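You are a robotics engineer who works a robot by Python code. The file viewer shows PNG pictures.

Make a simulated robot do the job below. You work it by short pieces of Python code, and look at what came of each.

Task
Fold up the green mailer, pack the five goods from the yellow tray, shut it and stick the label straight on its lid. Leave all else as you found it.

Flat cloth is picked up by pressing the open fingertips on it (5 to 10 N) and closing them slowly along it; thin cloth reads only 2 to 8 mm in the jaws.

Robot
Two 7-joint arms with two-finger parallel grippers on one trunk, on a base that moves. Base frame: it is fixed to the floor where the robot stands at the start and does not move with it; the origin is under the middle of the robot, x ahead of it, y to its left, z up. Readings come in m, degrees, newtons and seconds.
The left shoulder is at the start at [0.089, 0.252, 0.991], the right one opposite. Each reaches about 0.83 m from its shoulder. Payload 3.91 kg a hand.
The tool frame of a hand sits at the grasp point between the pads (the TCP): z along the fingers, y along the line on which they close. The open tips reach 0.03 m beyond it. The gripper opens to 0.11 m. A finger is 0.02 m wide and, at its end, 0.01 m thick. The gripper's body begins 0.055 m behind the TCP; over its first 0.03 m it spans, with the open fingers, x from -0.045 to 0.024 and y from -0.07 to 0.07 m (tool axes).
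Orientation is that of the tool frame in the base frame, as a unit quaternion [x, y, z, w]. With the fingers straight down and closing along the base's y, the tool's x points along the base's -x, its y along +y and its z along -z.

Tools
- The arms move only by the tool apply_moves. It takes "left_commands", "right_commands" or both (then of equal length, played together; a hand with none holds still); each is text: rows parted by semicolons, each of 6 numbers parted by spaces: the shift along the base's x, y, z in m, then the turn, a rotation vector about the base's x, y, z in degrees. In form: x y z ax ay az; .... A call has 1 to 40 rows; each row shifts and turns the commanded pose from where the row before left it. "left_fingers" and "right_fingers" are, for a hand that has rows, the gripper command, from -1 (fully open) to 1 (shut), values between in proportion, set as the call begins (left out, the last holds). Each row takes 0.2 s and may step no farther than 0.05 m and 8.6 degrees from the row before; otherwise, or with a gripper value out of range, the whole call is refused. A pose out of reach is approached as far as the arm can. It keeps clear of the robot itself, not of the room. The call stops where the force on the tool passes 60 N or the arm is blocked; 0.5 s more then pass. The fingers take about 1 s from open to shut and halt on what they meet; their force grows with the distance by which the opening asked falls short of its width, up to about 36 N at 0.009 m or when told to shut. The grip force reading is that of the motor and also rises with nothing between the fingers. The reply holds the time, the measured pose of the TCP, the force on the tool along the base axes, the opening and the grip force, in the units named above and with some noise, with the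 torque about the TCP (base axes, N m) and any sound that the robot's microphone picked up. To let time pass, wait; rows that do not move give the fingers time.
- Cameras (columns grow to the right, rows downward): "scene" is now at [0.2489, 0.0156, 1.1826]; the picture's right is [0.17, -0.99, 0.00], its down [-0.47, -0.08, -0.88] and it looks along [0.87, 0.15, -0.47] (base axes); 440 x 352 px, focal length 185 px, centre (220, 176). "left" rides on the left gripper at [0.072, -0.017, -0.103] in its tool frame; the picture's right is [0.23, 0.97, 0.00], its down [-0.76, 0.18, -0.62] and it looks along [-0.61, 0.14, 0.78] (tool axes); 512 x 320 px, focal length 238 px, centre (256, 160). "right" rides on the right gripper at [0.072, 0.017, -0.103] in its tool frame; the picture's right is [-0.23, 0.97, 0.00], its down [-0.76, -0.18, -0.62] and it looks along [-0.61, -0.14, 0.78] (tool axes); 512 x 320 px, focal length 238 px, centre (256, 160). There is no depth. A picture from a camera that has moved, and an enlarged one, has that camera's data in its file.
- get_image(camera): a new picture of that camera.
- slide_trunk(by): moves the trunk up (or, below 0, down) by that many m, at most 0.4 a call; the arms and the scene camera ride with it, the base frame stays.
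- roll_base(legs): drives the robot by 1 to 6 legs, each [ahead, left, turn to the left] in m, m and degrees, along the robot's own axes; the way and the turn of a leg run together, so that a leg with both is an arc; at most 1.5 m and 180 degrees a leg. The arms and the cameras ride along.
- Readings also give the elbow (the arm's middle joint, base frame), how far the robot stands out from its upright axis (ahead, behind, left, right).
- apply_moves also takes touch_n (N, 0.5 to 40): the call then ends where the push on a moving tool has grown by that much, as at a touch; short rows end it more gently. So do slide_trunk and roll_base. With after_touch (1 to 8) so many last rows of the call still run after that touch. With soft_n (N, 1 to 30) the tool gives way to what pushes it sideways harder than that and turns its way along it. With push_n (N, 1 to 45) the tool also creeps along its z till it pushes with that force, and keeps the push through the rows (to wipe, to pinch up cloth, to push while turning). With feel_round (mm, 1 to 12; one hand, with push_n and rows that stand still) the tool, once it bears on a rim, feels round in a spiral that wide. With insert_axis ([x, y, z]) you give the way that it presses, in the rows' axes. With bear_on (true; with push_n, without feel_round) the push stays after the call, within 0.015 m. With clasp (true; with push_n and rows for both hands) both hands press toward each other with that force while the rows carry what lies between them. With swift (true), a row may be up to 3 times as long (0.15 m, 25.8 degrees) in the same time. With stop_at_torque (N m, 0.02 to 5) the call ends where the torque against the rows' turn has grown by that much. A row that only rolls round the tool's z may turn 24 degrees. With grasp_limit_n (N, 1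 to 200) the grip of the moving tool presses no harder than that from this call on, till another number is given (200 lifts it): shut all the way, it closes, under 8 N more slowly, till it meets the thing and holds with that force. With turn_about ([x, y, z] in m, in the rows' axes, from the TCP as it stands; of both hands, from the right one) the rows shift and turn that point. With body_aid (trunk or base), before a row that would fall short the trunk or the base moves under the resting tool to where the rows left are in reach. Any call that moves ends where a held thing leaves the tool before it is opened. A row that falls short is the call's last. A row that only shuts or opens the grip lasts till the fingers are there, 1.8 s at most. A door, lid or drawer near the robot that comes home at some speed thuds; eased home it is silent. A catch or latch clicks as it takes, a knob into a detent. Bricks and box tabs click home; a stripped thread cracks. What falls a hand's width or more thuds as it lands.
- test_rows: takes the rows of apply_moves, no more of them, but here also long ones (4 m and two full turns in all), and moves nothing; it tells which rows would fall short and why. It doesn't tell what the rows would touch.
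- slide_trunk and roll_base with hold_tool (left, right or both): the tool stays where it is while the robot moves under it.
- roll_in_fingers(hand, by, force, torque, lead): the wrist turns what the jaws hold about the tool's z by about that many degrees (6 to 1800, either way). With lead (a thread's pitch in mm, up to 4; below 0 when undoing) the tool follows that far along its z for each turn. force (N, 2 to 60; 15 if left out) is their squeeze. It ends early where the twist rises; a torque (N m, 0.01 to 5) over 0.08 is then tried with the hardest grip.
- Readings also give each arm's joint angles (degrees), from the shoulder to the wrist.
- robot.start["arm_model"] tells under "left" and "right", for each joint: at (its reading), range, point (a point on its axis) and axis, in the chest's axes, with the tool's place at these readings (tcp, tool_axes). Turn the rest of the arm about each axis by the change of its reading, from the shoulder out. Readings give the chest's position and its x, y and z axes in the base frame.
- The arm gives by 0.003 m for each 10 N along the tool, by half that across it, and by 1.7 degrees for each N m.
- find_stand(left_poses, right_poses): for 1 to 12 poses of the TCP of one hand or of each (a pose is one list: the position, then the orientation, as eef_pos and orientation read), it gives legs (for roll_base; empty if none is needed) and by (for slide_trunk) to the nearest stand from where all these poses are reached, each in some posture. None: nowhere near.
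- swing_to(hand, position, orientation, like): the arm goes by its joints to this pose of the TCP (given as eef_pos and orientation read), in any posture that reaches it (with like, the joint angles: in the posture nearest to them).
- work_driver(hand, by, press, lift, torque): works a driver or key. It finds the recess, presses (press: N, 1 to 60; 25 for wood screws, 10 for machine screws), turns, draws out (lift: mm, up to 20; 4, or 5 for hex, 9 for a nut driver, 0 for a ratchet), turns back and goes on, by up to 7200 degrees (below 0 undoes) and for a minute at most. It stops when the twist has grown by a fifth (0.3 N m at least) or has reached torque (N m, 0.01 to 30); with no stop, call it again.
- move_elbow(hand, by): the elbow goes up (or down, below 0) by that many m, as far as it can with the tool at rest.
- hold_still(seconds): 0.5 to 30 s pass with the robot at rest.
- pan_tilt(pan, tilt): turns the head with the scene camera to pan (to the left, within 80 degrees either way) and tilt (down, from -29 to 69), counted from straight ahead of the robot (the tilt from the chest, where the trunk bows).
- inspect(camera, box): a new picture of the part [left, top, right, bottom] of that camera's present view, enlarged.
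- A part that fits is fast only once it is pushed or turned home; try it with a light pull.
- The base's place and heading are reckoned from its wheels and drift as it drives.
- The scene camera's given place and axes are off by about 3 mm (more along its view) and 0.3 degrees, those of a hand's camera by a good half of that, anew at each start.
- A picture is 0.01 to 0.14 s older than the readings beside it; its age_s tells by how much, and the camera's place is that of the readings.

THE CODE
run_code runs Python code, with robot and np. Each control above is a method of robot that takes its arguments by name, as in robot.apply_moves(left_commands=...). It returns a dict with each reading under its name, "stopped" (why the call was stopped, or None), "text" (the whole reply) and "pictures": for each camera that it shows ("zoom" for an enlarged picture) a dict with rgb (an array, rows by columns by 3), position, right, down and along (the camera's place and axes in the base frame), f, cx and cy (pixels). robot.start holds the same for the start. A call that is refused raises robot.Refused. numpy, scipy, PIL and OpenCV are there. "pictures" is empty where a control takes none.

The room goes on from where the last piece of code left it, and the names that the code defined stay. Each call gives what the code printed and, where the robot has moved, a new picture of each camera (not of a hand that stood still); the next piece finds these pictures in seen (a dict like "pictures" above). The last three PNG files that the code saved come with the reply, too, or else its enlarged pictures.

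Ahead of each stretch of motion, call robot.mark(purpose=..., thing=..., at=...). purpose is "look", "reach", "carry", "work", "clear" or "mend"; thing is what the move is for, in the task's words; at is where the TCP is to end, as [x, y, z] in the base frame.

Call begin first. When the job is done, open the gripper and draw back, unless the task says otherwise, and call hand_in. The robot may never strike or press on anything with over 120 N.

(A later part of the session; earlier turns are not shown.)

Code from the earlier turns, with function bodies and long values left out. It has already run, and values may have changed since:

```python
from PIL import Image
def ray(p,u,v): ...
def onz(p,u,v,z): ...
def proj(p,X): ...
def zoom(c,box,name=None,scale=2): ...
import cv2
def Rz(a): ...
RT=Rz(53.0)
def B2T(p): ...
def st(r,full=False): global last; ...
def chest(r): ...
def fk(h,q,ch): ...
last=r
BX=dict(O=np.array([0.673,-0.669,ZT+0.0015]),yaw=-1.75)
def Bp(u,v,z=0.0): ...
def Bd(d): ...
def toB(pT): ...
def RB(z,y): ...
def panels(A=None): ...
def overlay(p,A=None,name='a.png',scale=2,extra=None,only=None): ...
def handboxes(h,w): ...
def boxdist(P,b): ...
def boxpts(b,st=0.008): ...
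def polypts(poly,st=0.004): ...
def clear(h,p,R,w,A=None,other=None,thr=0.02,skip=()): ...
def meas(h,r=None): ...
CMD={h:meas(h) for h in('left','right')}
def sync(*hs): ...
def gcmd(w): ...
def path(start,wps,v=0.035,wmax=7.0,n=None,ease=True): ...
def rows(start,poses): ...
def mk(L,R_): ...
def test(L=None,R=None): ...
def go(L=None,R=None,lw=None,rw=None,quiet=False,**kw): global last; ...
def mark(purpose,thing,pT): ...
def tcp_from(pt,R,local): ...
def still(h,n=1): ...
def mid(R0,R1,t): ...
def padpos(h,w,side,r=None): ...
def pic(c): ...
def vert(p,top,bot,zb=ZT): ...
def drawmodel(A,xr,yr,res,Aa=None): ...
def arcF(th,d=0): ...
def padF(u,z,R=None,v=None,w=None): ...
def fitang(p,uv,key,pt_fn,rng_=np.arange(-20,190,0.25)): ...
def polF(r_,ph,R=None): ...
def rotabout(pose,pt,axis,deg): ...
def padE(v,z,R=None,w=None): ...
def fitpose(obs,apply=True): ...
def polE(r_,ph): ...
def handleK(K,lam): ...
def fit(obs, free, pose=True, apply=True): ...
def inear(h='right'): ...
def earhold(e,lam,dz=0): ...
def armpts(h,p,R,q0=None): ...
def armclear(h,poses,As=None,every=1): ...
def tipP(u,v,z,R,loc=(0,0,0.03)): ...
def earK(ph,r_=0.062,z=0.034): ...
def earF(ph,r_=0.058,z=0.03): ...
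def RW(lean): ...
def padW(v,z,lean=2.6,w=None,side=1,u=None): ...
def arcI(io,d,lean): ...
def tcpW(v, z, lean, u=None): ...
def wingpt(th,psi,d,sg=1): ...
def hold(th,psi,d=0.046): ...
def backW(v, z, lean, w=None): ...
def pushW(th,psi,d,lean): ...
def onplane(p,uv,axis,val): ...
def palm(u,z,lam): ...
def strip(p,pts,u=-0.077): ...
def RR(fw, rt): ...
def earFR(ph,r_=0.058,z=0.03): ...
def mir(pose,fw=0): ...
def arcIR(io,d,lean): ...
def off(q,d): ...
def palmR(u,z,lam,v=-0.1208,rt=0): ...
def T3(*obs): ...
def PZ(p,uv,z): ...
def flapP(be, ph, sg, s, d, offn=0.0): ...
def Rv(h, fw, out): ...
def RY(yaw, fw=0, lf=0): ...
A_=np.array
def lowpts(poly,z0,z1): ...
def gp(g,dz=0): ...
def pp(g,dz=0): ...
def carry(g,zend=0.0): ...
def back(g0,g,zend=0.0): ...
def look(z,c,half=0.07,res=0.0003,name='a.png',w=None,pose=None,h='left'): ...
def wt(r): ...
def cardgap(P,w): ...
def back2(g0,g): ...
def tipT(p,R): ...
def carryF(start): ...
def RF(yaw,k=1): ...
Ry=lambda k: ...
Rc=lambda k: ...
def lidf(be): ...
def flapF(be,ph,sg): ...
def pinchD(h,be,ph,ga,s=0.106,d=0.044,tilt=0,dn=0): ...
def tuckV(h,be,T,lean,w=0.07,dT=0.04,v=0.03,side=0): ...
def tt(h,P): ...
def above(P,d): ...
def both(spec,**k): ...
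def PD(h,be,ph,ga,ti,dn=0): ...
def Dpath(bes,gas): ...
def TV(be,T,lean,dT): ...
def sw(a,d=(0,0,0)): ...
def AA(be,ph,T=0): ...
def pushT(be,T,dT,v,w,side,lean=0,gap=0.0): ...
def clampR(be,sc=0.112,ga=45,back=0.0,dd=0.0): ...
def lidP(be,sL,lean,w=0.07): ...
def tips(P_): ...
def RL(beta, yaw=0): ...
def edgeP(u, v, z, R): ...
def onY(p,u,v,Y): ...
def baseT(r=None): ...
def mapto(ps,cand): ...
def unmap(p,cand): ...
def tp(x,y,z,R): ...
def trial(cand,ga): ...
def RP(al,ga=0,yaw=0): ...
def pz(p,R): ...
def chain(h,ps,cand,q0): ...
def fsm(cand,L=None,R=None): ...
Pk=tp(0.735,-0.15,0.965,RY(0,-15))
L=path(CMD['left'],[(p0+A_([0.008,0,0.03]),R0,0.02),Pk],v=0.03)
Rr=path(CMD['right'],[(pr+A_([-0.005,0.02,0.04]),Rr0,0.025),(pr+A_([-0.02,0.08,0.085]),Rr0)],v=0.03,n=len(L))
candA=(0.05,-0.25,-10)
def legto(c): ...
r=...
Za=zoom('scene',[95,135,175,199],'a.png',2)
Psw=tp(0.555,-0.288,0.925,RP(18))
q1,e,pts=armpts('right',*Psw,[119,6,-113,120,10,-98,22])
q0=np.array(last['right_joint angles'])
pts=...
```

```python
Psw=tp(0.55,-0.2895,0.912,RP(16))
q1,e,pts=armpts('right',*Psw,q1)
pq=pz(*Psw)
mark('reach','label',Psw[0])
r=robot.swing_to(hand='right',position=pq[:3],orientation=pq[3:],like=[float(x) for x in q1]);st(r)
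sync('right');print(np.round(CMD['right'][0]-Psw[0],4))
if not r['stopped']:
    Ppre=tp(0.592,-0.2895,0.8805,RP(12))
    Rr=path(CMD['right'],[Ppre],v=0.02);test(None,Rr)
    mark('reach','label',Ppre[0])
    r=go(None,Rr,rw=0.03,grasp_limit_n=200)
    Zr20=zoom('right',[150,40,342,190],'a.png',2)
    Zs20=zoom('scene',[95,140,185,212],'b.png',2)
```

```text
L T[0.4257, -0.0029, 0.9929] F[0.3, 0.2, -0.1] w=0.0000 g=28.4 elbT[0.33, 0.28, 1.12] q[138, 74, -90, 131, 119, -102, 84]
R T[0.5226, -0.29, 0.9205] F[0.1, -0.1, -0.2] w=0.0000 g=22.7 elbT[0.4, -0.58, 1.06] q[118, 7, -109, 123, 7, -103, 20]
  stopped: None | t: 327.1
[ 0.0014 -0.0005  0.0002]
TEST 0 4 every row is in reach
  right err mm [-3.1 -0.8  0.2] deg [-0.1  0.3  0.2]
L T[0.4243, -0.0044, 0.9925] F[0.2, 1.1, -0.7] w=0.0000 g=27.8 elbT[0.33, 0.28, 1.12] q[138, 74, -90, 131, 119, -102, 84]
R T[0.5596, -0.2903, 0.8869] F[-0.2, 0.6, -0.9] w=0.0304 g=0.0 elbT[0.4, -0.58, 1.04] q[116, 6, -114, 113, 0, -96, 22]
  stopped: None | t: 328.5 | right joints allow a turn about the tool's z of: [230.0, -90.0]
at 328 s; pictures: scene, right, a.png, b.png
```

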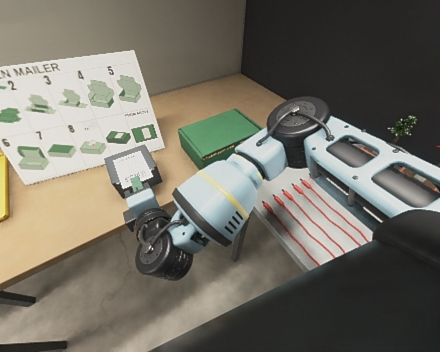

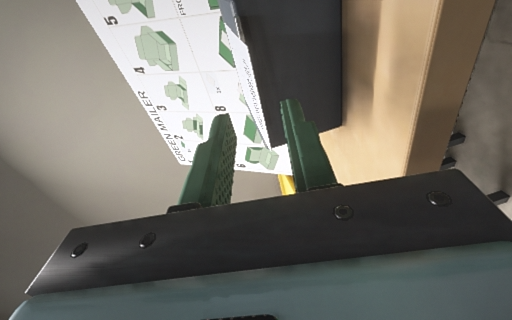

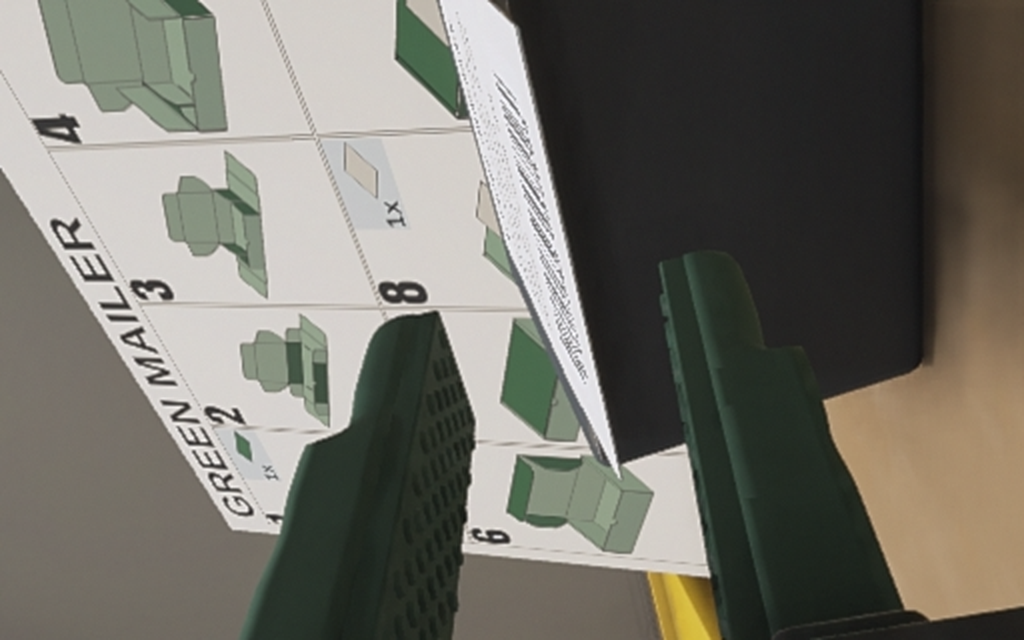

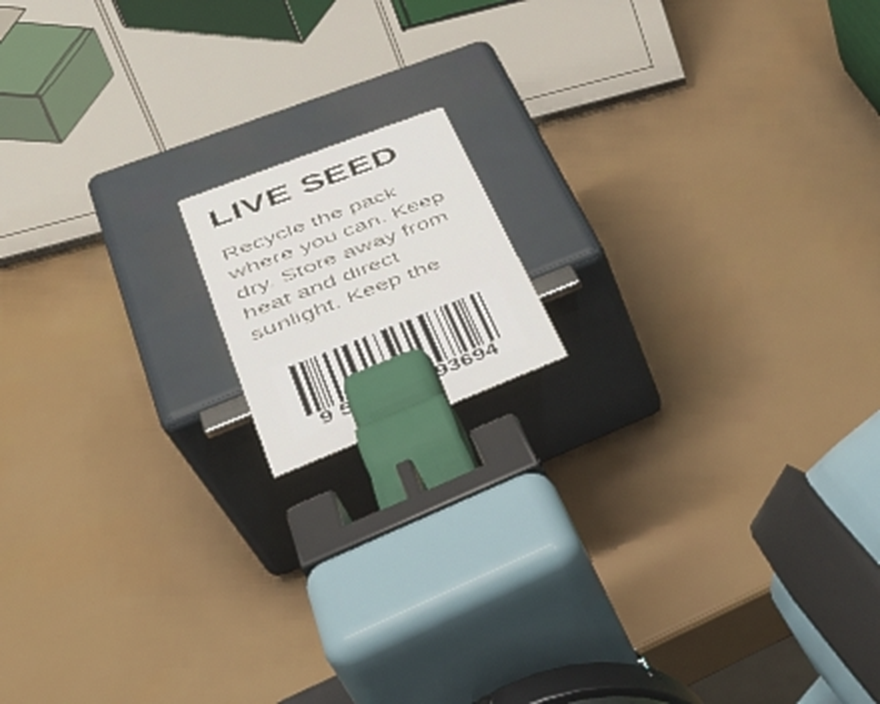

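```python
print('FR',T3((Zr20,(518,27)),(Zs20,(568,355))),'FL',T3((Zr20,(621,478)),(Zs20,(274,476))))
print(np.round(onY(Zr20,518,27,-0.3285),4),np.round(onY(Zr20,621,478,-0.2525),4))
P,R=meas('right');print('tip',np.round(P+R[:,2]*0.03,4))
im=cv2.resize(Zs20['rgb'],None,fx=2,fy=2)
q=np.array([P+R@A_([x,-0.0152-y,0.03]) for x,y in((-.01,0),(.01,0),(.01,.01),(-.01,.01))])
cv2.polylines(im,[np.round(proj(Zs20,q@RT.T)*2).astype(np.int32)],True,(255,0,255),1);Image.fromarray(im).save('a.png')
p=pic('scene');Zt=zoom('scene',[370,90,440,160],'b.png',2)
for uv in[(388,130),(417,118),(403,127)]: print([np.round(onY(p,uv[0]*2,uv[1]*2,Y),3) for Y in(-0.95,-0.99)])
```

```text
FR (array([ 0.6069, -0.3295,  0.8712]), np.float64(1.4)) FL (array([ 0.6063, -0.2512,  0.8718]), np.float64(0.7))
[ 0.6133 -0.3285  0.8704] [ 0.604  -0.2525  0.8719]
tip [ 0.5889 -0.2902  0.8805]
[array([ 0.363, -0.95 ,  0.93 ]), array([ 0.37, -0.99,  0.91])]
[array([ 0.33 , -0.95 ,  0.987]), array([ 0.335, -0.99 ,  0.97 ])]
[array([ 0.34 , -0.95 ,  0.954]), array([ 0.346, -0.99 ,  0.936])]
at 328 s; pictures: a.png, b.png
```

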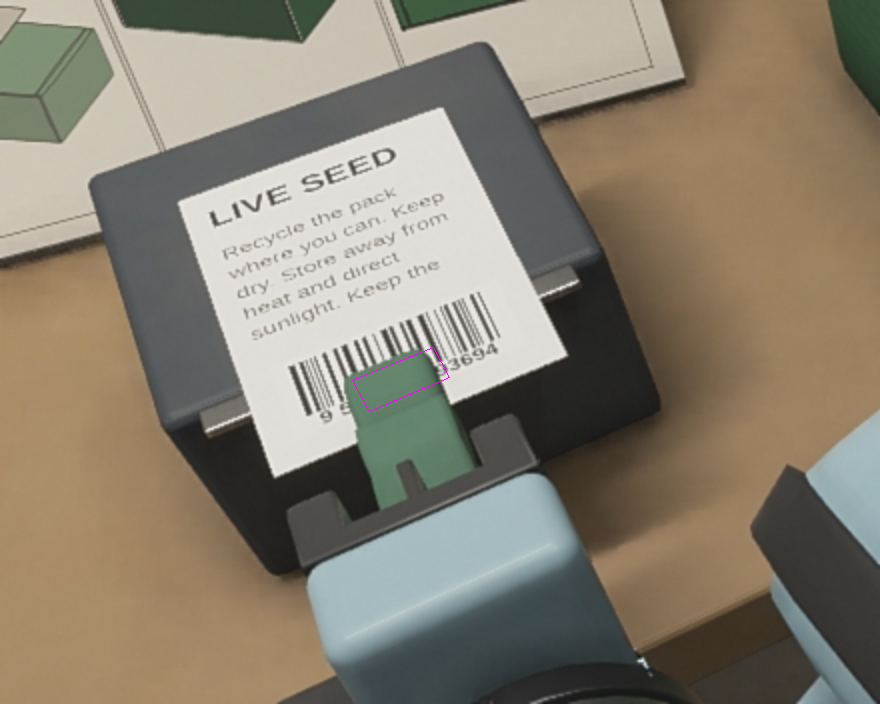

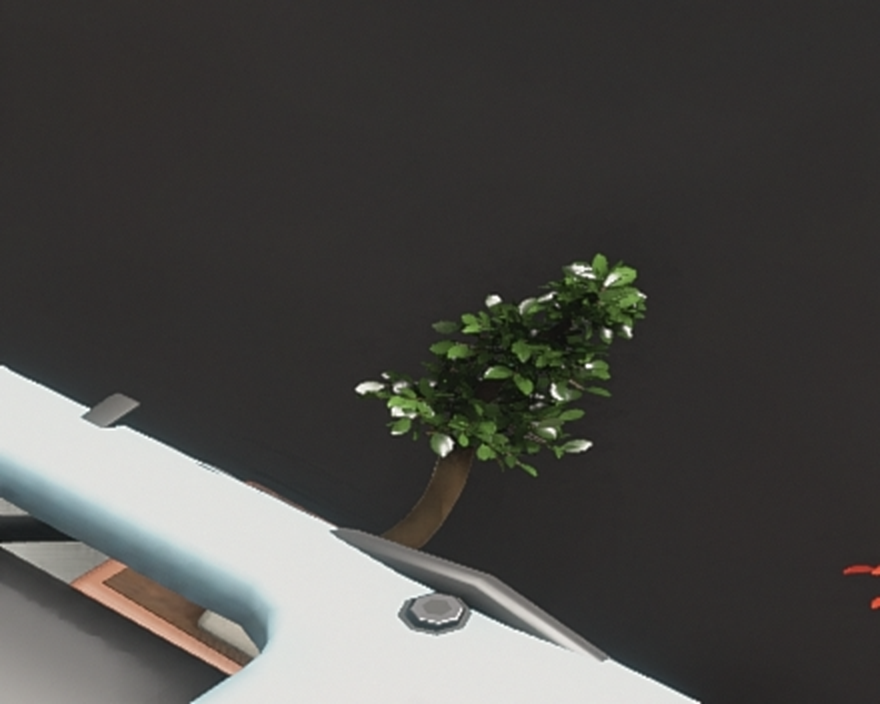

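```python
e=meas('right')[0]-CMD['right'][0]
Pg=tp(0.6245,-0.291,0.8728,RP(12));Pg=(Pg[0]-e*0.8,Pg[1])
Rr=path(CMD['right'],[Pg],v=0.008)
mark('reach','label',Pg[0])
r=go(None,Rr,touch_n=4)
P,R=meas('right');print('tip',np.round(P+R[:,2]*0.03,4))
Zr21=zoom('right',[170,50,340,180],'a.png',2)
Zs21=zoom('scene',[95,140,185,212],'b.png',2)
```

```text
right err mm [-1.2  1.4 -0.4] deg [-0.1  0.3  0.2]
L T[0.4245, -0.0044, 0.9929] F[0.2, 0.0, 0.1] w=0.0000 g=28.3 elbT[0.33, 0.28, 1.12] q[138, 74, -90, 131, 119, -102, 84]
R T[0.5964, -0.289, 0.8785] F[-0.4, 0.1, 0.3] w=0.0304 g=0.0 elbT[0.4, -0.57, 1.03] q[115, 6, -114, 106, 0, -89, 21]
  stopped: None | t: 330.4 | right joints allow a turn about the tool's z of: [220.0, -90.0]
tip [ 0.6257 -0.2889  0.8721]
at 330 s; pictures: scene, right, a.png, b.png
```

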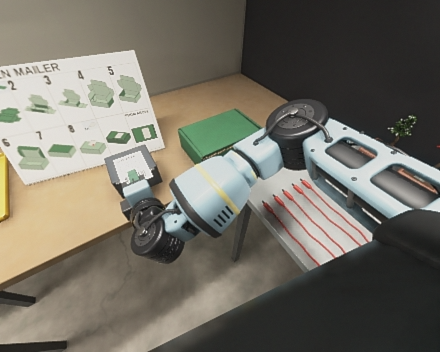

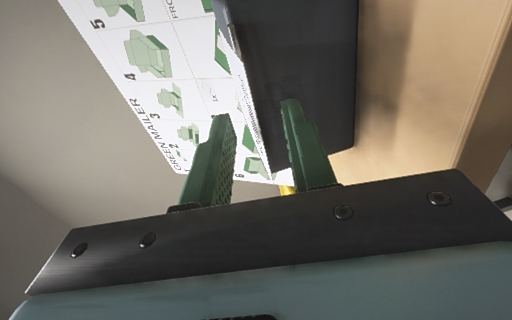

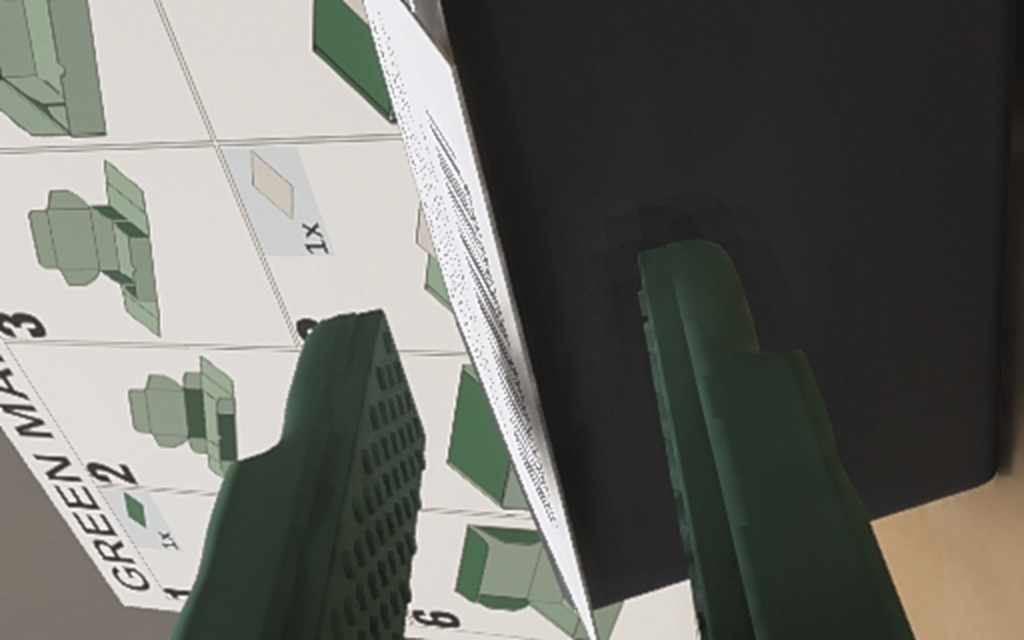

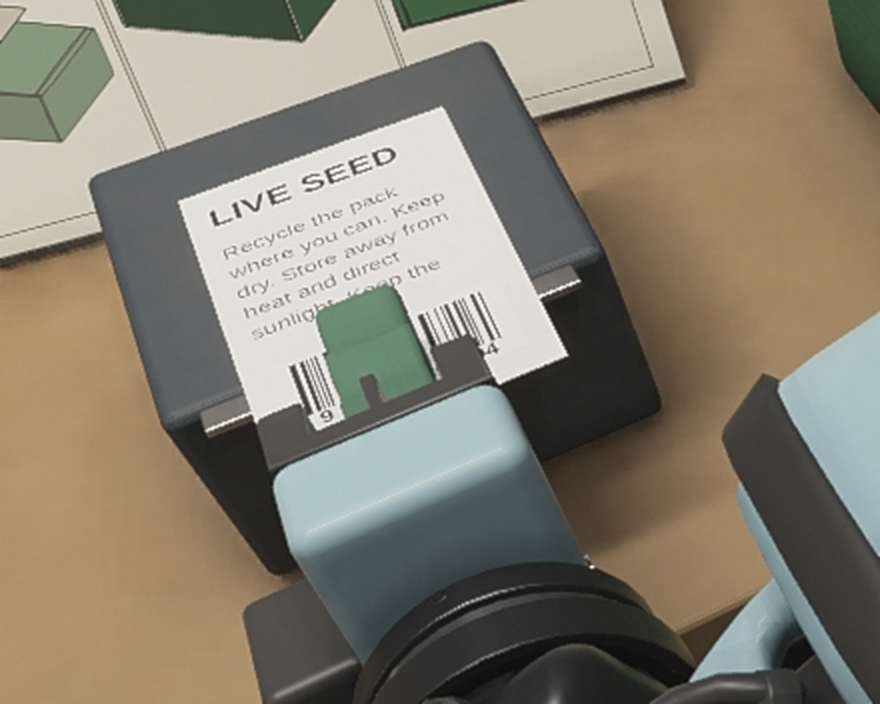

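```python
print('upper tip',np.round(B2T(onz(Zs21,357/2,292/2,0.8960)),4),'lip',np.round(B2T(onz(Zs21,206/2,432/2,0.8715)),4),np.round(B2T(onz(Zs21,580/2,282/2,0.8715)),4),'model',np.round(P+R@A_([0,-0.0245,0.03]),4))
p0,R0=CMD['right'];Pq=p0+A_([0,-0.002,0.0])
mark('reach','label',Pq)
r=go(None,[(Pq,R0)]*5,rw=0.0,grasp_limit_n=200)
Zr22=zoom('right',[170,20,380,200],'a.png',2)
Zs22=zoom('scene',[95,140,185,212],'b.png',2)
```

```text
upper tip [ 0.633  -0.2882  0.896 ] lip [ 0.6311 -0.2396  0.8715] [ 0.6306 -0.3408  0.8715] model [ 0.6309 -0.2888  0.8961]
  right err mm [-2.2  1.4  5.3] deg [ 0.1 -1.2  0.3]
L T[0.4238, -0.0044, 0.993] F[0.4, 0.0, 0.9] w=0.0000 g=28.0 elbT[0.33, 0.28, 1.12] q[138, 74, -90, 131, 119, -102, 84]
R T[0.5954, -0.291, 0.8842] F[-1.6, -0.5, 11.0] w=0.0001 g=36.0 elbT[0.4, -0.58, 1.04] q[115, 6, -114, 107, -2, -90, 22]
  stopped: None | t: 331.5 | left_mean force: [0.41, 0.2, 0.05] | right_mean force: [0.03, -1.2, 8.7] | right joints allow a turn about the tool's z of: [220.0, -90.0]
at 332 s; pictures: scene, right, a.png, b.png
```

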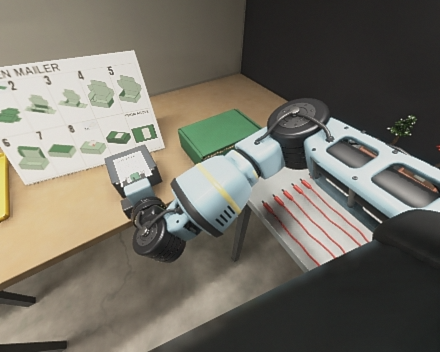

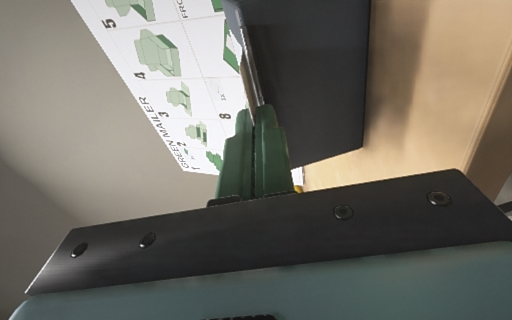

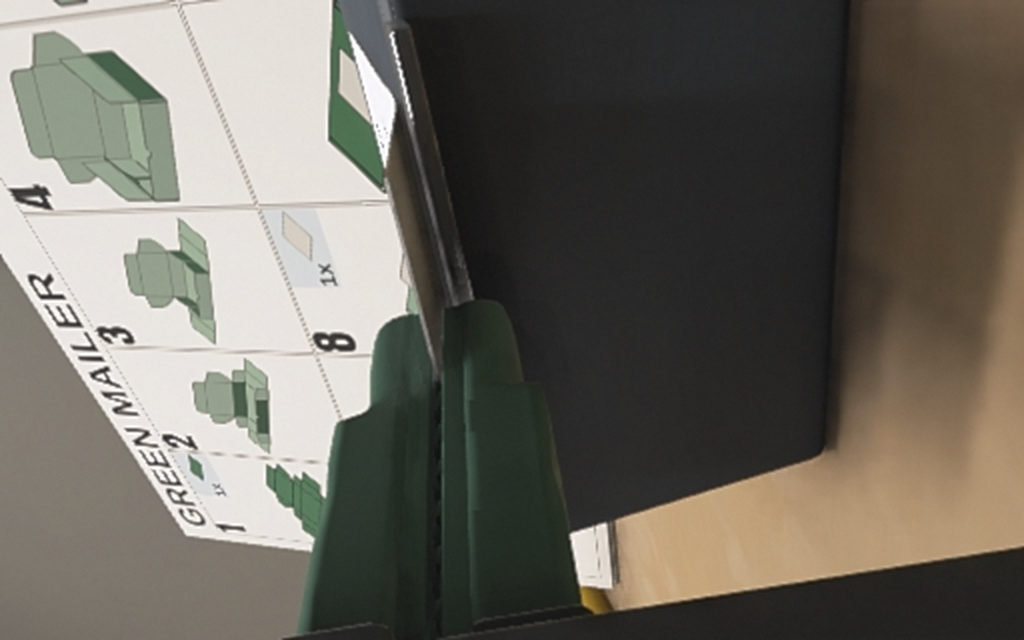

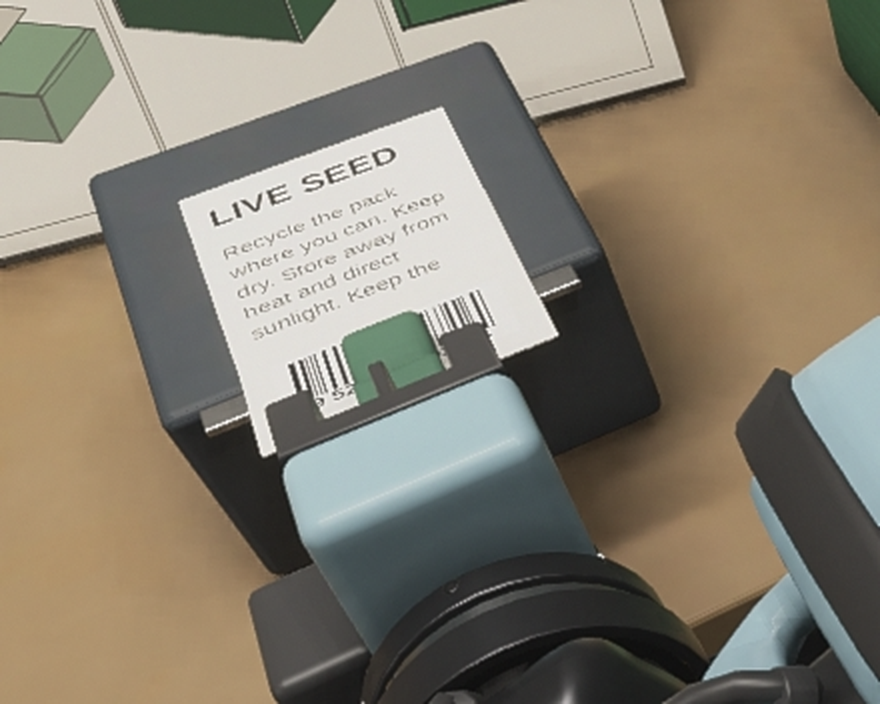

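```python
P,R=meas('right');tip0=P+R[:,2]*0.03;print(np.round(tip0,4))
W1=tp(tip0[0]+0.002,-0.292,0.8785,RP(12));W2=tp(tip0[0]+0.005,-0.292,0.900,RP(18))
Rr=path(CMD['right'],[W1+(0.004,),W2+(0.004,)])
mark('carry','label',W2[0])
r=go(None,Rr)
Zr23=zoom('right',[170,0,380,180],'a.png',2)
Zs23=zoom('scene',[90,135,180,207],'b.png',2)
```

```text
[ 0.6249 -0.2908  0.8786]
  right err mm [-0.5 -1.7  0.9] deg [-0.1 -0.   0.2]
L T[0.4245, -0.0044, 0.9929] F[0.5, -1.0, 0.0] w=0.0000 g=28.1 elbT[0.33, 0.28, 1.12] q[138, 74, -90, 131, 119, -102, 84]
R T[0.6008, -0.2937, 0.9102] F[0.1, 0.4, 0.4] w=0.0001 g=35.6 elbT[0.4, -0.59, 1.06] q[119, 8, -109, 109, 9, -86, 17]
  stopped: None | t: 333.8 | right joints allow a turn about the tool's z of: [230.0, -100.0]
at 334 s; pictures: scene, right, a.png, b.png
```

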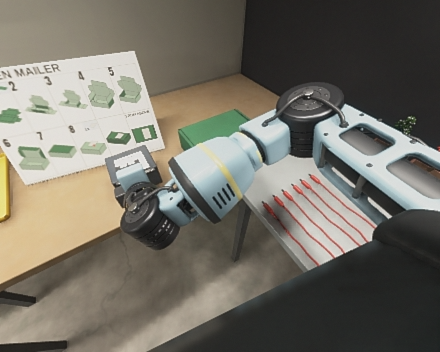

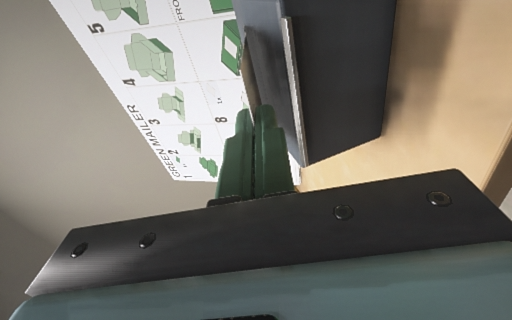

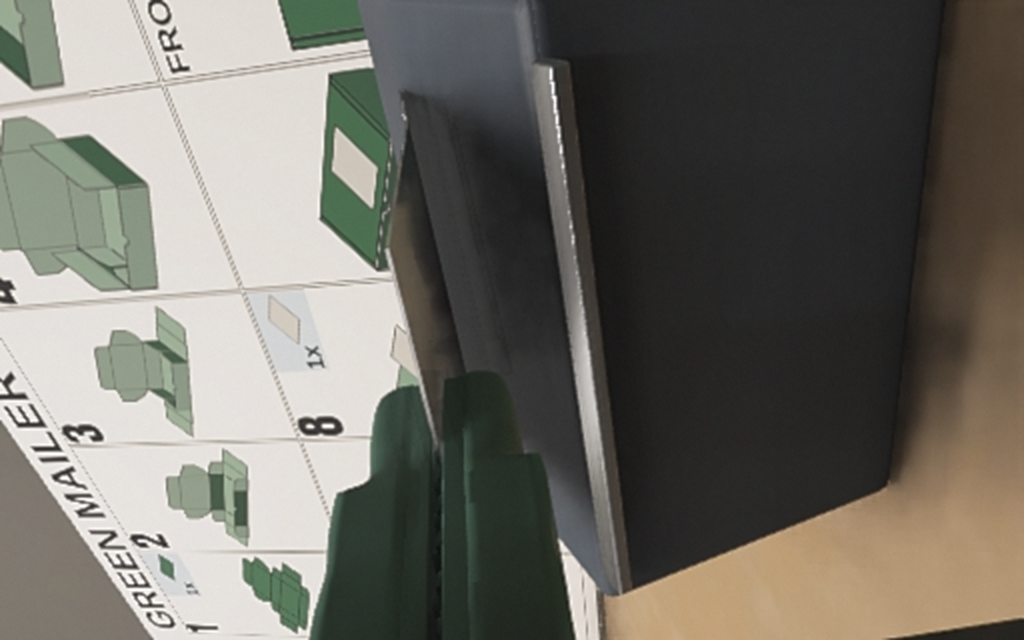

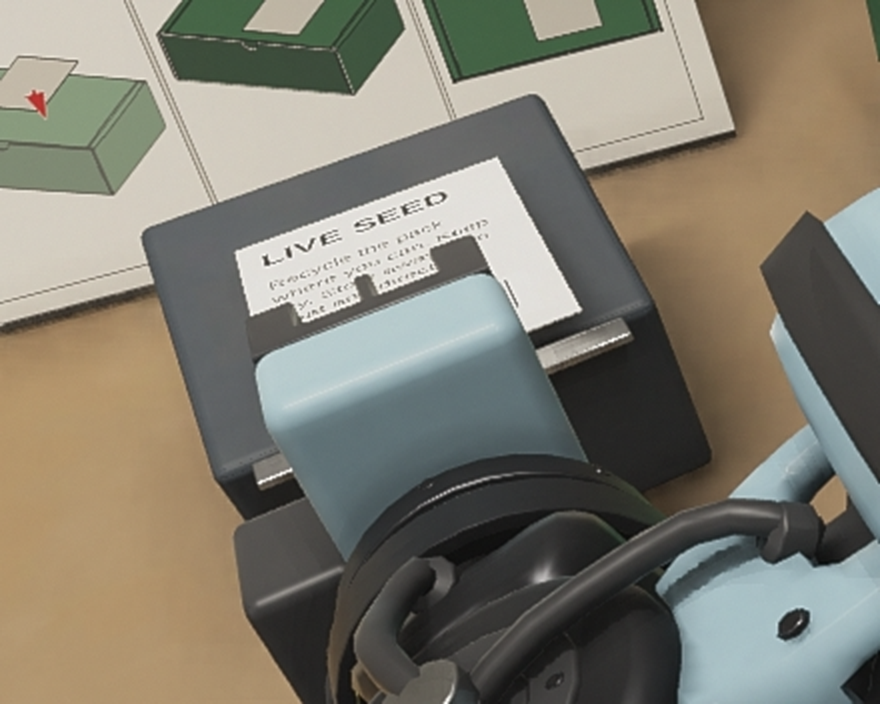

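```python
W=tp(0.630,-0.295,0.955,RP(18))
Rr=path(CMD['right'],[W],v=0.012)
mark('carry','label',W[0])
r=go(None,Rr)
Zr24=zoom('right',[170,0,380,180],'a.png',2)
Zs24=zoom('scene',[85,115,185,195],'b.png',2)
```

```text
right err mm [-1.6  1.   1.8] deg [-0.   0.1  0.3]
L T[0.4245, -0.0045, 0.9929] F[0.2, 0.0, 0.4] w=0.0000 g=27.9 elbT[0.33, 0.28, 1.12] q[138, 74, -90, 131, 119, -102, 83]
R T[0.5999, -0.294, 0.9661] F[0.2, -0.2, 0.1] w=0.0001 g=36.0 elbT[0.4, -0.6, 1.1] q[124, 10, -104, 112, 16, -87, 14]
  stopped: None | t: 335.4 | right joints allow a turn about the tool's z of: [230.0, -120.0]
at 335 s; pictures: scene, right, a.png, b.png
```

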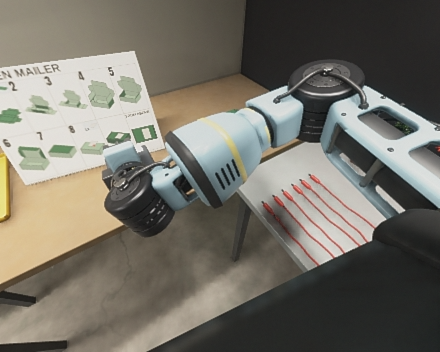

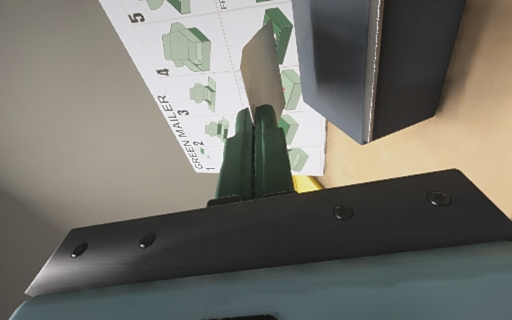

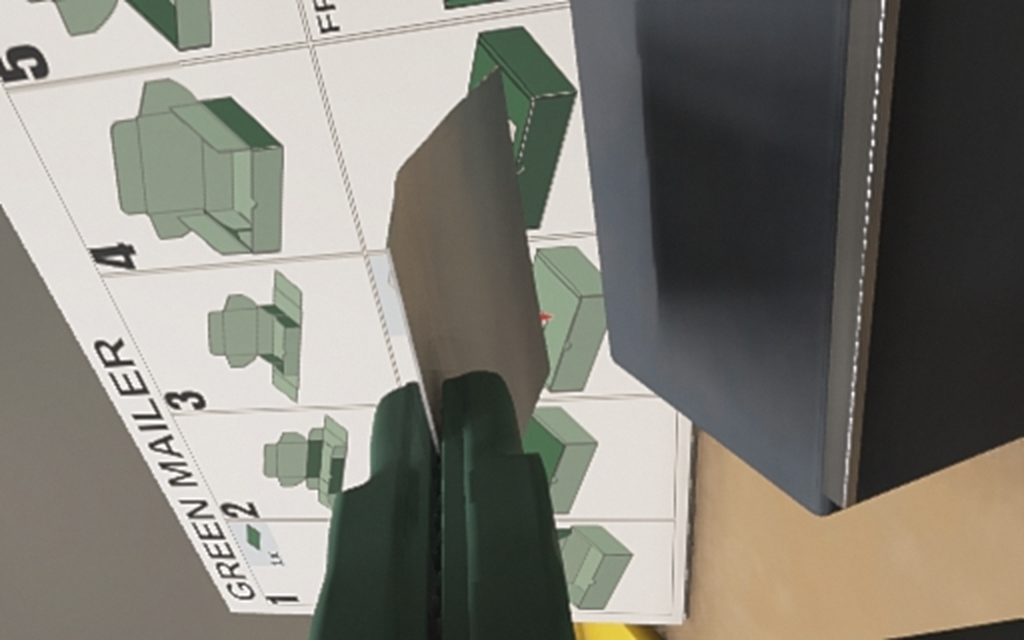

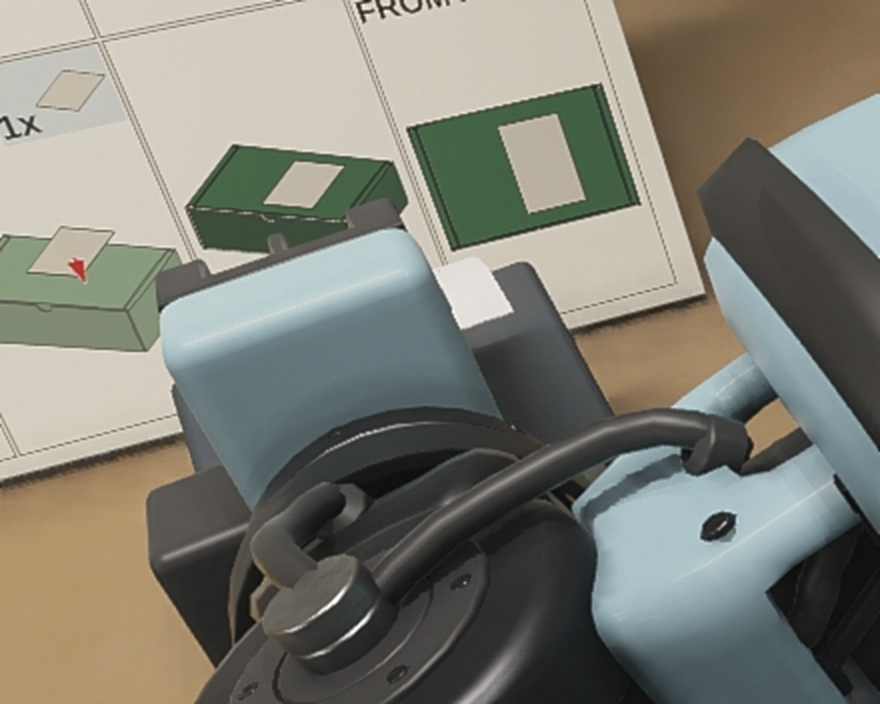

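```python
def intool(p,u,v,x,pose):
    P,R=pose;o,d=ray(p,u/2,v/2);o=R.T@(B2T(o)-P);d=R.T@B2T(d);return o+d*(x-o[0])/d[0]
pose=meas('right')
for nm,uv,x in[('FRt',(387,249),0.038),('k1',(398,175),0.038),('k2',(462,99),0.038),('BR',(498,65),0.038),('BL',(549,378),-0.038),('front edge at finger',(438,448),0.01)]:
    q=intool(Zr24,*uv,x,pose);print(nm,np.round(q,4),np.round(pose[0]+pose[1]@q,4))
candB=(0.14,-0.29,-36);print(legto(candB))
b,h=baseT()
for s in np.linspace(0,1,6):
    c=A_([b[0],b[1],h])*(1-s)+A_(candB)*s
    f=lambda p:Rz(c[2]-h)@(p-b)+A_([c[0],c[1],0])
    print(np.round(f(pose[0]),3),np.round(f(pose[0]+pose[1]@q*0+pose[1]@intool(Zr24,549,378,-0.038,pose)),3),'elb',np.round(f(B2T(last['right_elbow'])),2),'L',np.round(f(meas('left')[0]),2))
```

```text
FRt [0.038  0.0022 0.0135] [ 0.6122 -0.3319  0.9598]
k1 [0.038  0.002  0.0523] [ 0.6492 -0.3317  0.948 ]
k2 [0.038  0.0139 0.1049] [ 0.6954 -0.3315  0.9203]
BR [0.038  0.0234 0.136 ] [ 0.7221 -0.3314  0.9016]
BL [-0.038   0.0225  0.1177] [ 0.7047 -0.2555  0.9081]
front edge at finger [0.01   0.0027 0.0072] [ 0.6059 -0.3039  0.9613]
[0.0988, -0.0026, -26.2]
[ 0.6   -0.294  0.966] [ 0.705 -0.255  0.908] elb [ 0.4 -0.6  1.1] L [ 0.42 -0.    0.99]
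[ 0.611 -0.352  0.966] [ 0.719 -0.323  0.908] elb [ 0.38 -0.63  1.1 ] L [ 0.46 -0.05  0.99]
[ 0.618 -0.409  0.966] [ 0.728 -0.391  0.908] elb [ 0.36 -0.67  1.1 ] L [ 0.5  -0.09  0.99]
[ 0.621 -0.465  0.966] [ 0.732 -0.457  0.908] elb [ 0.34 -0.7   1.1 ] L [ 0.53 -0.14  0.99]
[ 0.619 -0.52   0.966] [ 0.731 -0.521  0.908] elb [ 0.32 -0.73  1.1 ] L [ 0.56 -0.19  0.99]
[ 0.613 -0.572  0.966] [ 0.724 -0.584  0.908] elb [ 0.3  -0.75  1.1 ] L [ 0.58 -0.24  0.99]
at 335 s; pictures: none, as the robot has not moved
```

```python
mark('carry','label',A_([0.613,-0.572,0.966]))
r=robot.roll_base(legs=[legto(candB)]);st(r);sync('left','right');print(baseT())
Zs25=zoom('scene',[110,100,270,228],'a.png',2)
```

```text
L T[0.5845, -0.2371, 0.9929] F[-1.0, -0.3, 0.3] w=0.0000 g=27.9 elbT[0.62, 0.05, 1.12] q[138, 74, -90, 131, 119, -102, 84]
R T[0.6131, -0.5758, 0.9649] F[0.1, 0.4, 0.4] w=0.0001 g=36.0 elbT[0.3, -0.75, 1.1] q[124, 10, -104, 112, 16, -88, 14]
  stopped: None | t: 337.4
(array([ 0.1377471 , -0.29362797,  0.        ]), -36.4)
at 337 s; pictures: scene, right, left, a.png
```

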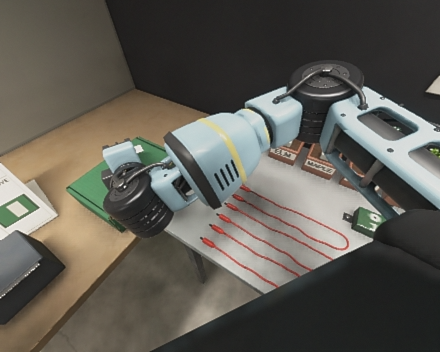

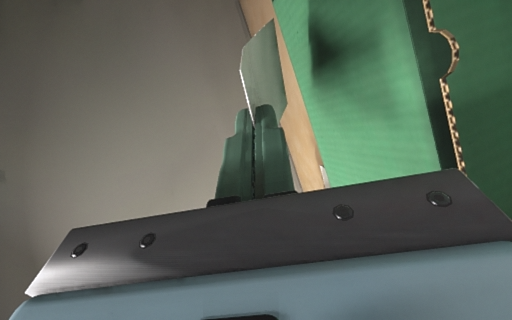

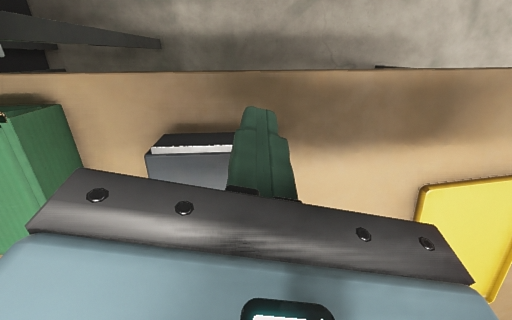

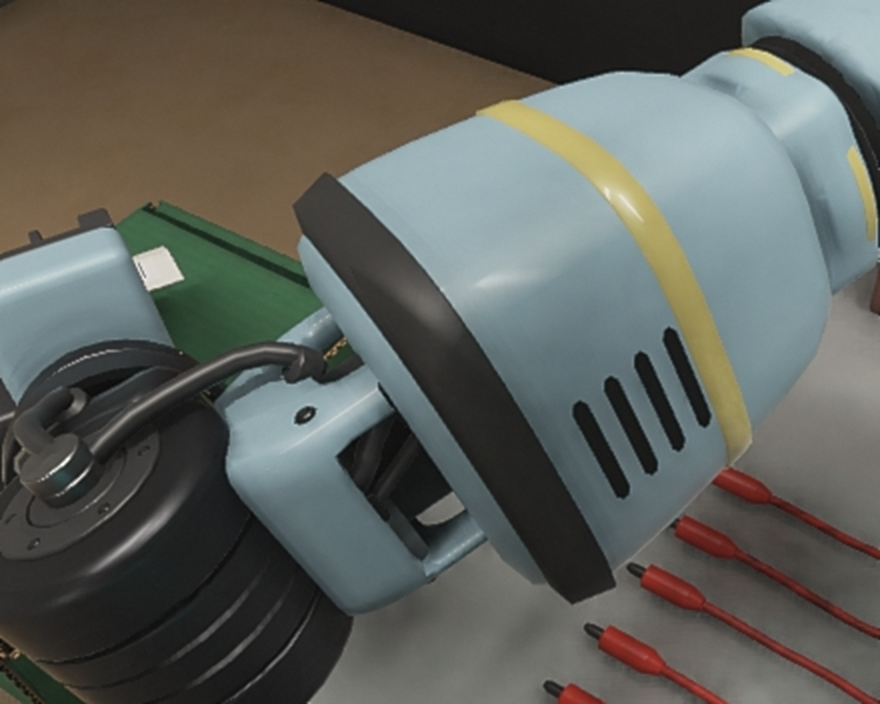

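```python
Zs26=zoom('scene',[55,160,145,240],'a.png',2)
Zs27=zoom('scene',[125,125,185,173],'b.png',2)
Zr26=zoom('right',[210,0,490,190],'c.png',2)
```

```text
at 337 s; pictures: a.png, b.png, c.png
```

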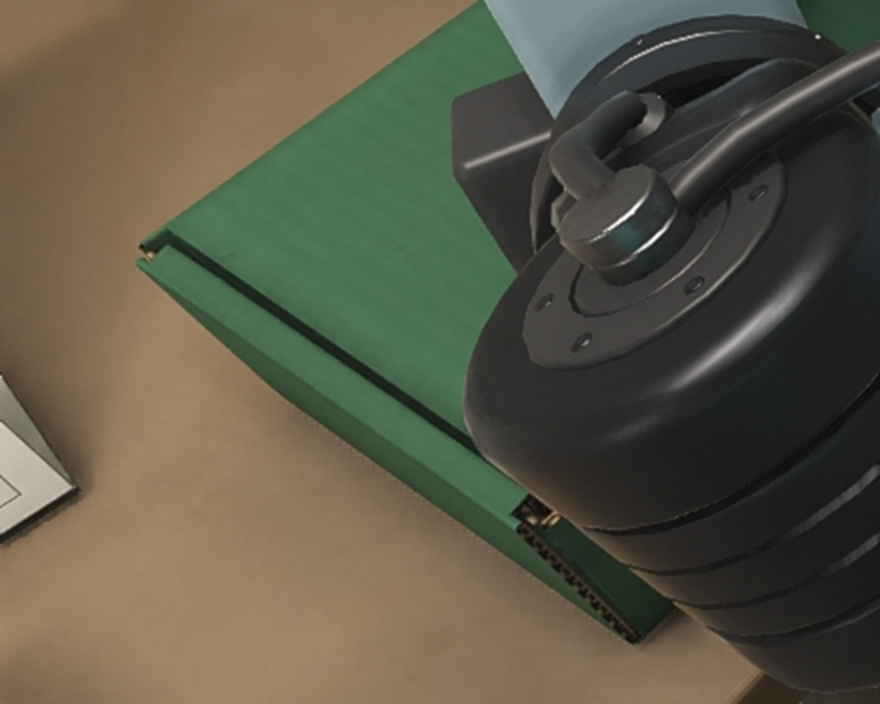

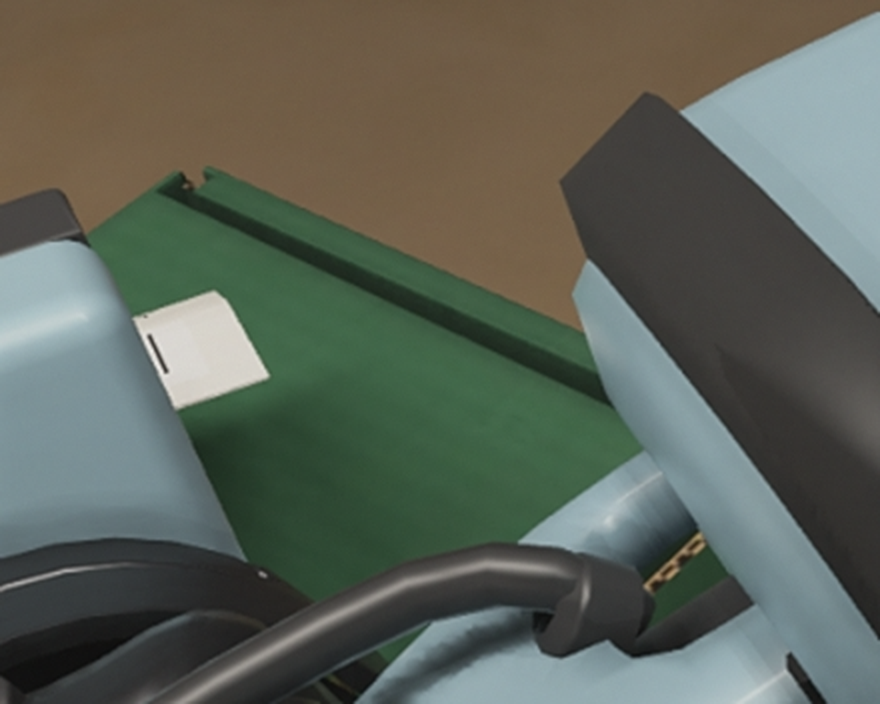

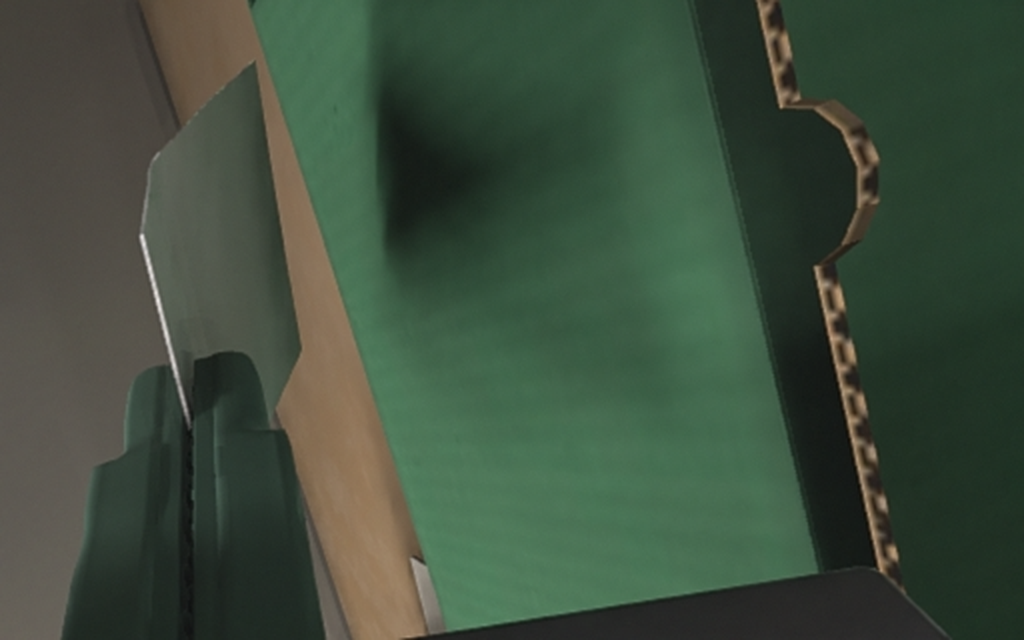

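```python
def Z_(p,u,v,z): return B2T(onz(p,u/2,v/2,z))
def ang(a,b): return round(float(np.degrees(np.arctan2(*(b-a)[[1,0]]))),2)
BL=Z_(Zs26,166,232,0.875);BR=Z_(Zs27,156,192,0.875);print('lid BL',np.round(BL,4),'BR',np.round(BR,4),'yaw',ang(BR,BL)-90,np.linalg.norm(BL-BR))
a,b_=Z_(Zs26,136,262,0.882),Z_(Zs26,508,519,0.882);print('left wall',np.round(a,4),np.round(b_,4),ang(b_,a))
a,b_=Z_(Zs27,208,167,0.882),Z_(Zs27,583,333,0.882);print('right wall',np.round(a,4),np.round(b_,4),ang(b_,a))
print('bottom FL',np.round(Z_(Zs26,640,643,0.80),4))
for z in(0.872,0.875,0.878):
    a,b_=Z_(Zr26,693,0,z),Z_(Zr26,820,572,z);c,d=Z_(Zr26,253,15,z),Z_(Zr26,443,630,z)
    print(z,'front edge',np.round(a,4),np.round(b_,4),ang(a,b_)-90,'back',np.round(c,4),np.round(d,4),ang(c,d)-90,'notch',np.round((Z_(Zr26,789,105,z)+Z_(Zr26,824,265,z))/2,4))
pose=meas('right')
X,e=T3((Zs27,(270,377)),(Zr26,(141,234)));print('label FR',X,e,np.round(pose[1].T@(X-pose[0]),4))
```

```text
lid BL [ 0.7597 -0.4723  0.875 ] BR [ 0.7655 -0.6959  0.875 ] yaw 1.4899999999999949 0.22366459277644674
left wall [ 0.7478 -0.4612  0.882 ] [ 0.5925 -0.4652  0.882 ] 1.48
right wall [ 0.7536 -0.7029  0.882 ] [ 0.6474 -0.7052  0.882 ] 1.26
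bottom FL [ 0.595 -0.467  0.8  ]
0.872 front edge [ 0.603  -0.6195  0.872 ] [ 0.6015 -0.5276  0.872 ] 0.980000000000004 back [ 0.7693 -0.6961  0.872 ] [ 0.7697 -0.4695  0.872 ] -0.09000000000000341 notch [ 0.5911 -0.5888  0.872 ]
0.875 front edge [ 0.5999 -0.6188  0.875 ] [ 0.5984 -0.5294  0.875 ] 0.980000000000004 back [ 0.7616 -0.6933  0.875 ] [ 0.762  -0.4729  0.875 ] -0.09000000000000341 notch [ 0.5883 -0.589   0.875 ]
0.878 front edge [ 0.5968 -0.6181  0.878 ] [ 0.5953 -0.5313  0.878 ] 0.980000000000004 back [ 0.754  -0.6905  0.878 ] [ 0.7543 -0.4763  0.878 ] -0.09000000000000341 notch [ 0.5855 -0.5891  0.878 ]
label FR [ 0.6051 -0.6138  0.9608] 0.7 [0.0376 0.0009 0.0106]
at 337 s; pictures: none, as the robot has not moved
```

```python
BX['O'][:2]=[0.6755,-0.586];BX['yaw']=1.3
YW=1.8
Hv=tp(0.6564,-0.6046,0.930,RP(12,0,YW))
Rr=path(CMD['right'],[(A_([0.62,-0.592,0.958]),mid(CMD['right'][1],Hv[1],0.65)),Hv],v=0.015,wmax=3.0)
RLp=RY(1.3,6)
HvL=tp(0.742,-0.595,0.945,RLp)
L=path(CMD['left'],[tp(0.70,-0.40,0.972,mid(CMD['left'][1],RLp,0.6)),HvL],n=16)
Rr=Rr+[Rr[-1]]*(len(L)-len(Rr))
test(L,Rr);armclear('left',L,every=5);armclear('right',Rr,every=5)
for i in range(0,16,3): print(i,clear('left',*L[i],0,other=(*Rr[i],0),thr=0.03),'|',clear('right',*Rr[i],0,thr=0.03))
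Ld=tp(0.648,-0.6048,0.888,RP(12,0,YW));PrL=tp(0.732,-0.603,0.876,RLp)
Br=tp(0.588,-0.606,0.858,RP(15,0,1.3));EnL=tp(0.632,-0.605,0.876,RLp)
test(L+[HvL,PrL,PrL,PrL,EnL],Rr+[Ld,Ld,tp(0.575,-0.606,0.895,RP(12,0,YW)),Br,Br])
print(clear('left',*PrL,0,other=(*Ld,0)),'|',clear('left',*EnL,0.064,other=(*Br,0)))
```

```text
TEST 16 16 every row is in reach
   arm 0 e0 elb [0.63 0.04 1.12] [ 137   72  -90  127  117 -101   83] {}
   arm 5 e0 elb [ 0.67 -0.05  1.14] [136  54 -92 107 108 -99  84] {}
   arm 10 e0 elb [ 0.67 -0.17  1.15] [134  33 -94  83 100 -95  84] {}
   arm 15 e0 elb [ 0.63 -0.3   1.14] [131  10 -96  53  95 -92  80] {}
   arm 0 e0 elb [ 0.3  -0.76  1.1 ] [ 124   11 -104  112   15  -86   13] {}
   arm 5 e0 elb [ 0.27 -0.79  1.1 ] [ 124   18 -107  114    7  -70   12] {}
   arm 10 e0 elb [ 0.24 -0.81  1.08] [ 122   24 -110  112   -5  -51   13] {}
   arm 15 e0 elb [ 0.23 -0.82  1.08] [ 121   25 -110  110   -8  -47   14] {}
0  | 
3  | 
6  | 
9  | 
12  | 
15  | 
TEST 21 21 every row is in reach
K/f+ 20, L/f+ 0, hand/cam 46 | L/f+ 0, T/f- 15, hand/f- 39
at 337 s; pictures: scene
```

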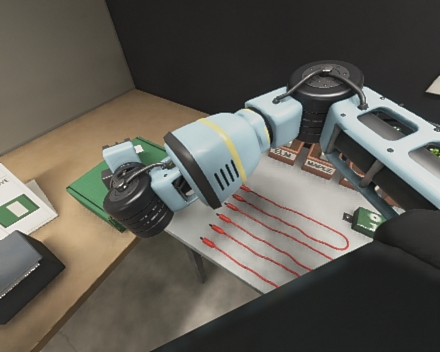

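```python
mark('carry','label',Hv[0])
r=go(L,Rr)
Zl28=zoom('left',[160,0,380,190],'a.png',2)
Zs28=zoom('scene',[60,125,190,229],'b.png',2)
Zr28=zoom('right',[200,0,440,170],'c.png',2)
```

```text
left err mm [-0.9  0.6  0.7] deg [ 0.1  0.  -0.1]
  right err mm [ 0.  -0.  -1.8] deg [ 0.   0.3 -0.1]
L T[0.738, -0.5945, 0.9755] F[-0.3, -0.4, 0.5] w=0.0000 g=28.0 elbT[0.63, -0.3, 1.14] q[130, 10, -94, 53, 93, -92, 80]
R T[0.6271, -0.6055, 0.9344] F[0.5, -0.1, 0.9] w=0.0001 g=36.6 elbT[0.23, -0.82, 1.08] q[120, 25, -110, 110, -8, -47, 14]
  stopped: None | t: 341.1 | left joints allow a turn about the tool's z of: [250.0, -90.0] | right joints allow a turn about the tool's z of: [260.0, -230.0]
at 341 s; pictures: scene, right, left, a.png, b.png, c.png
```

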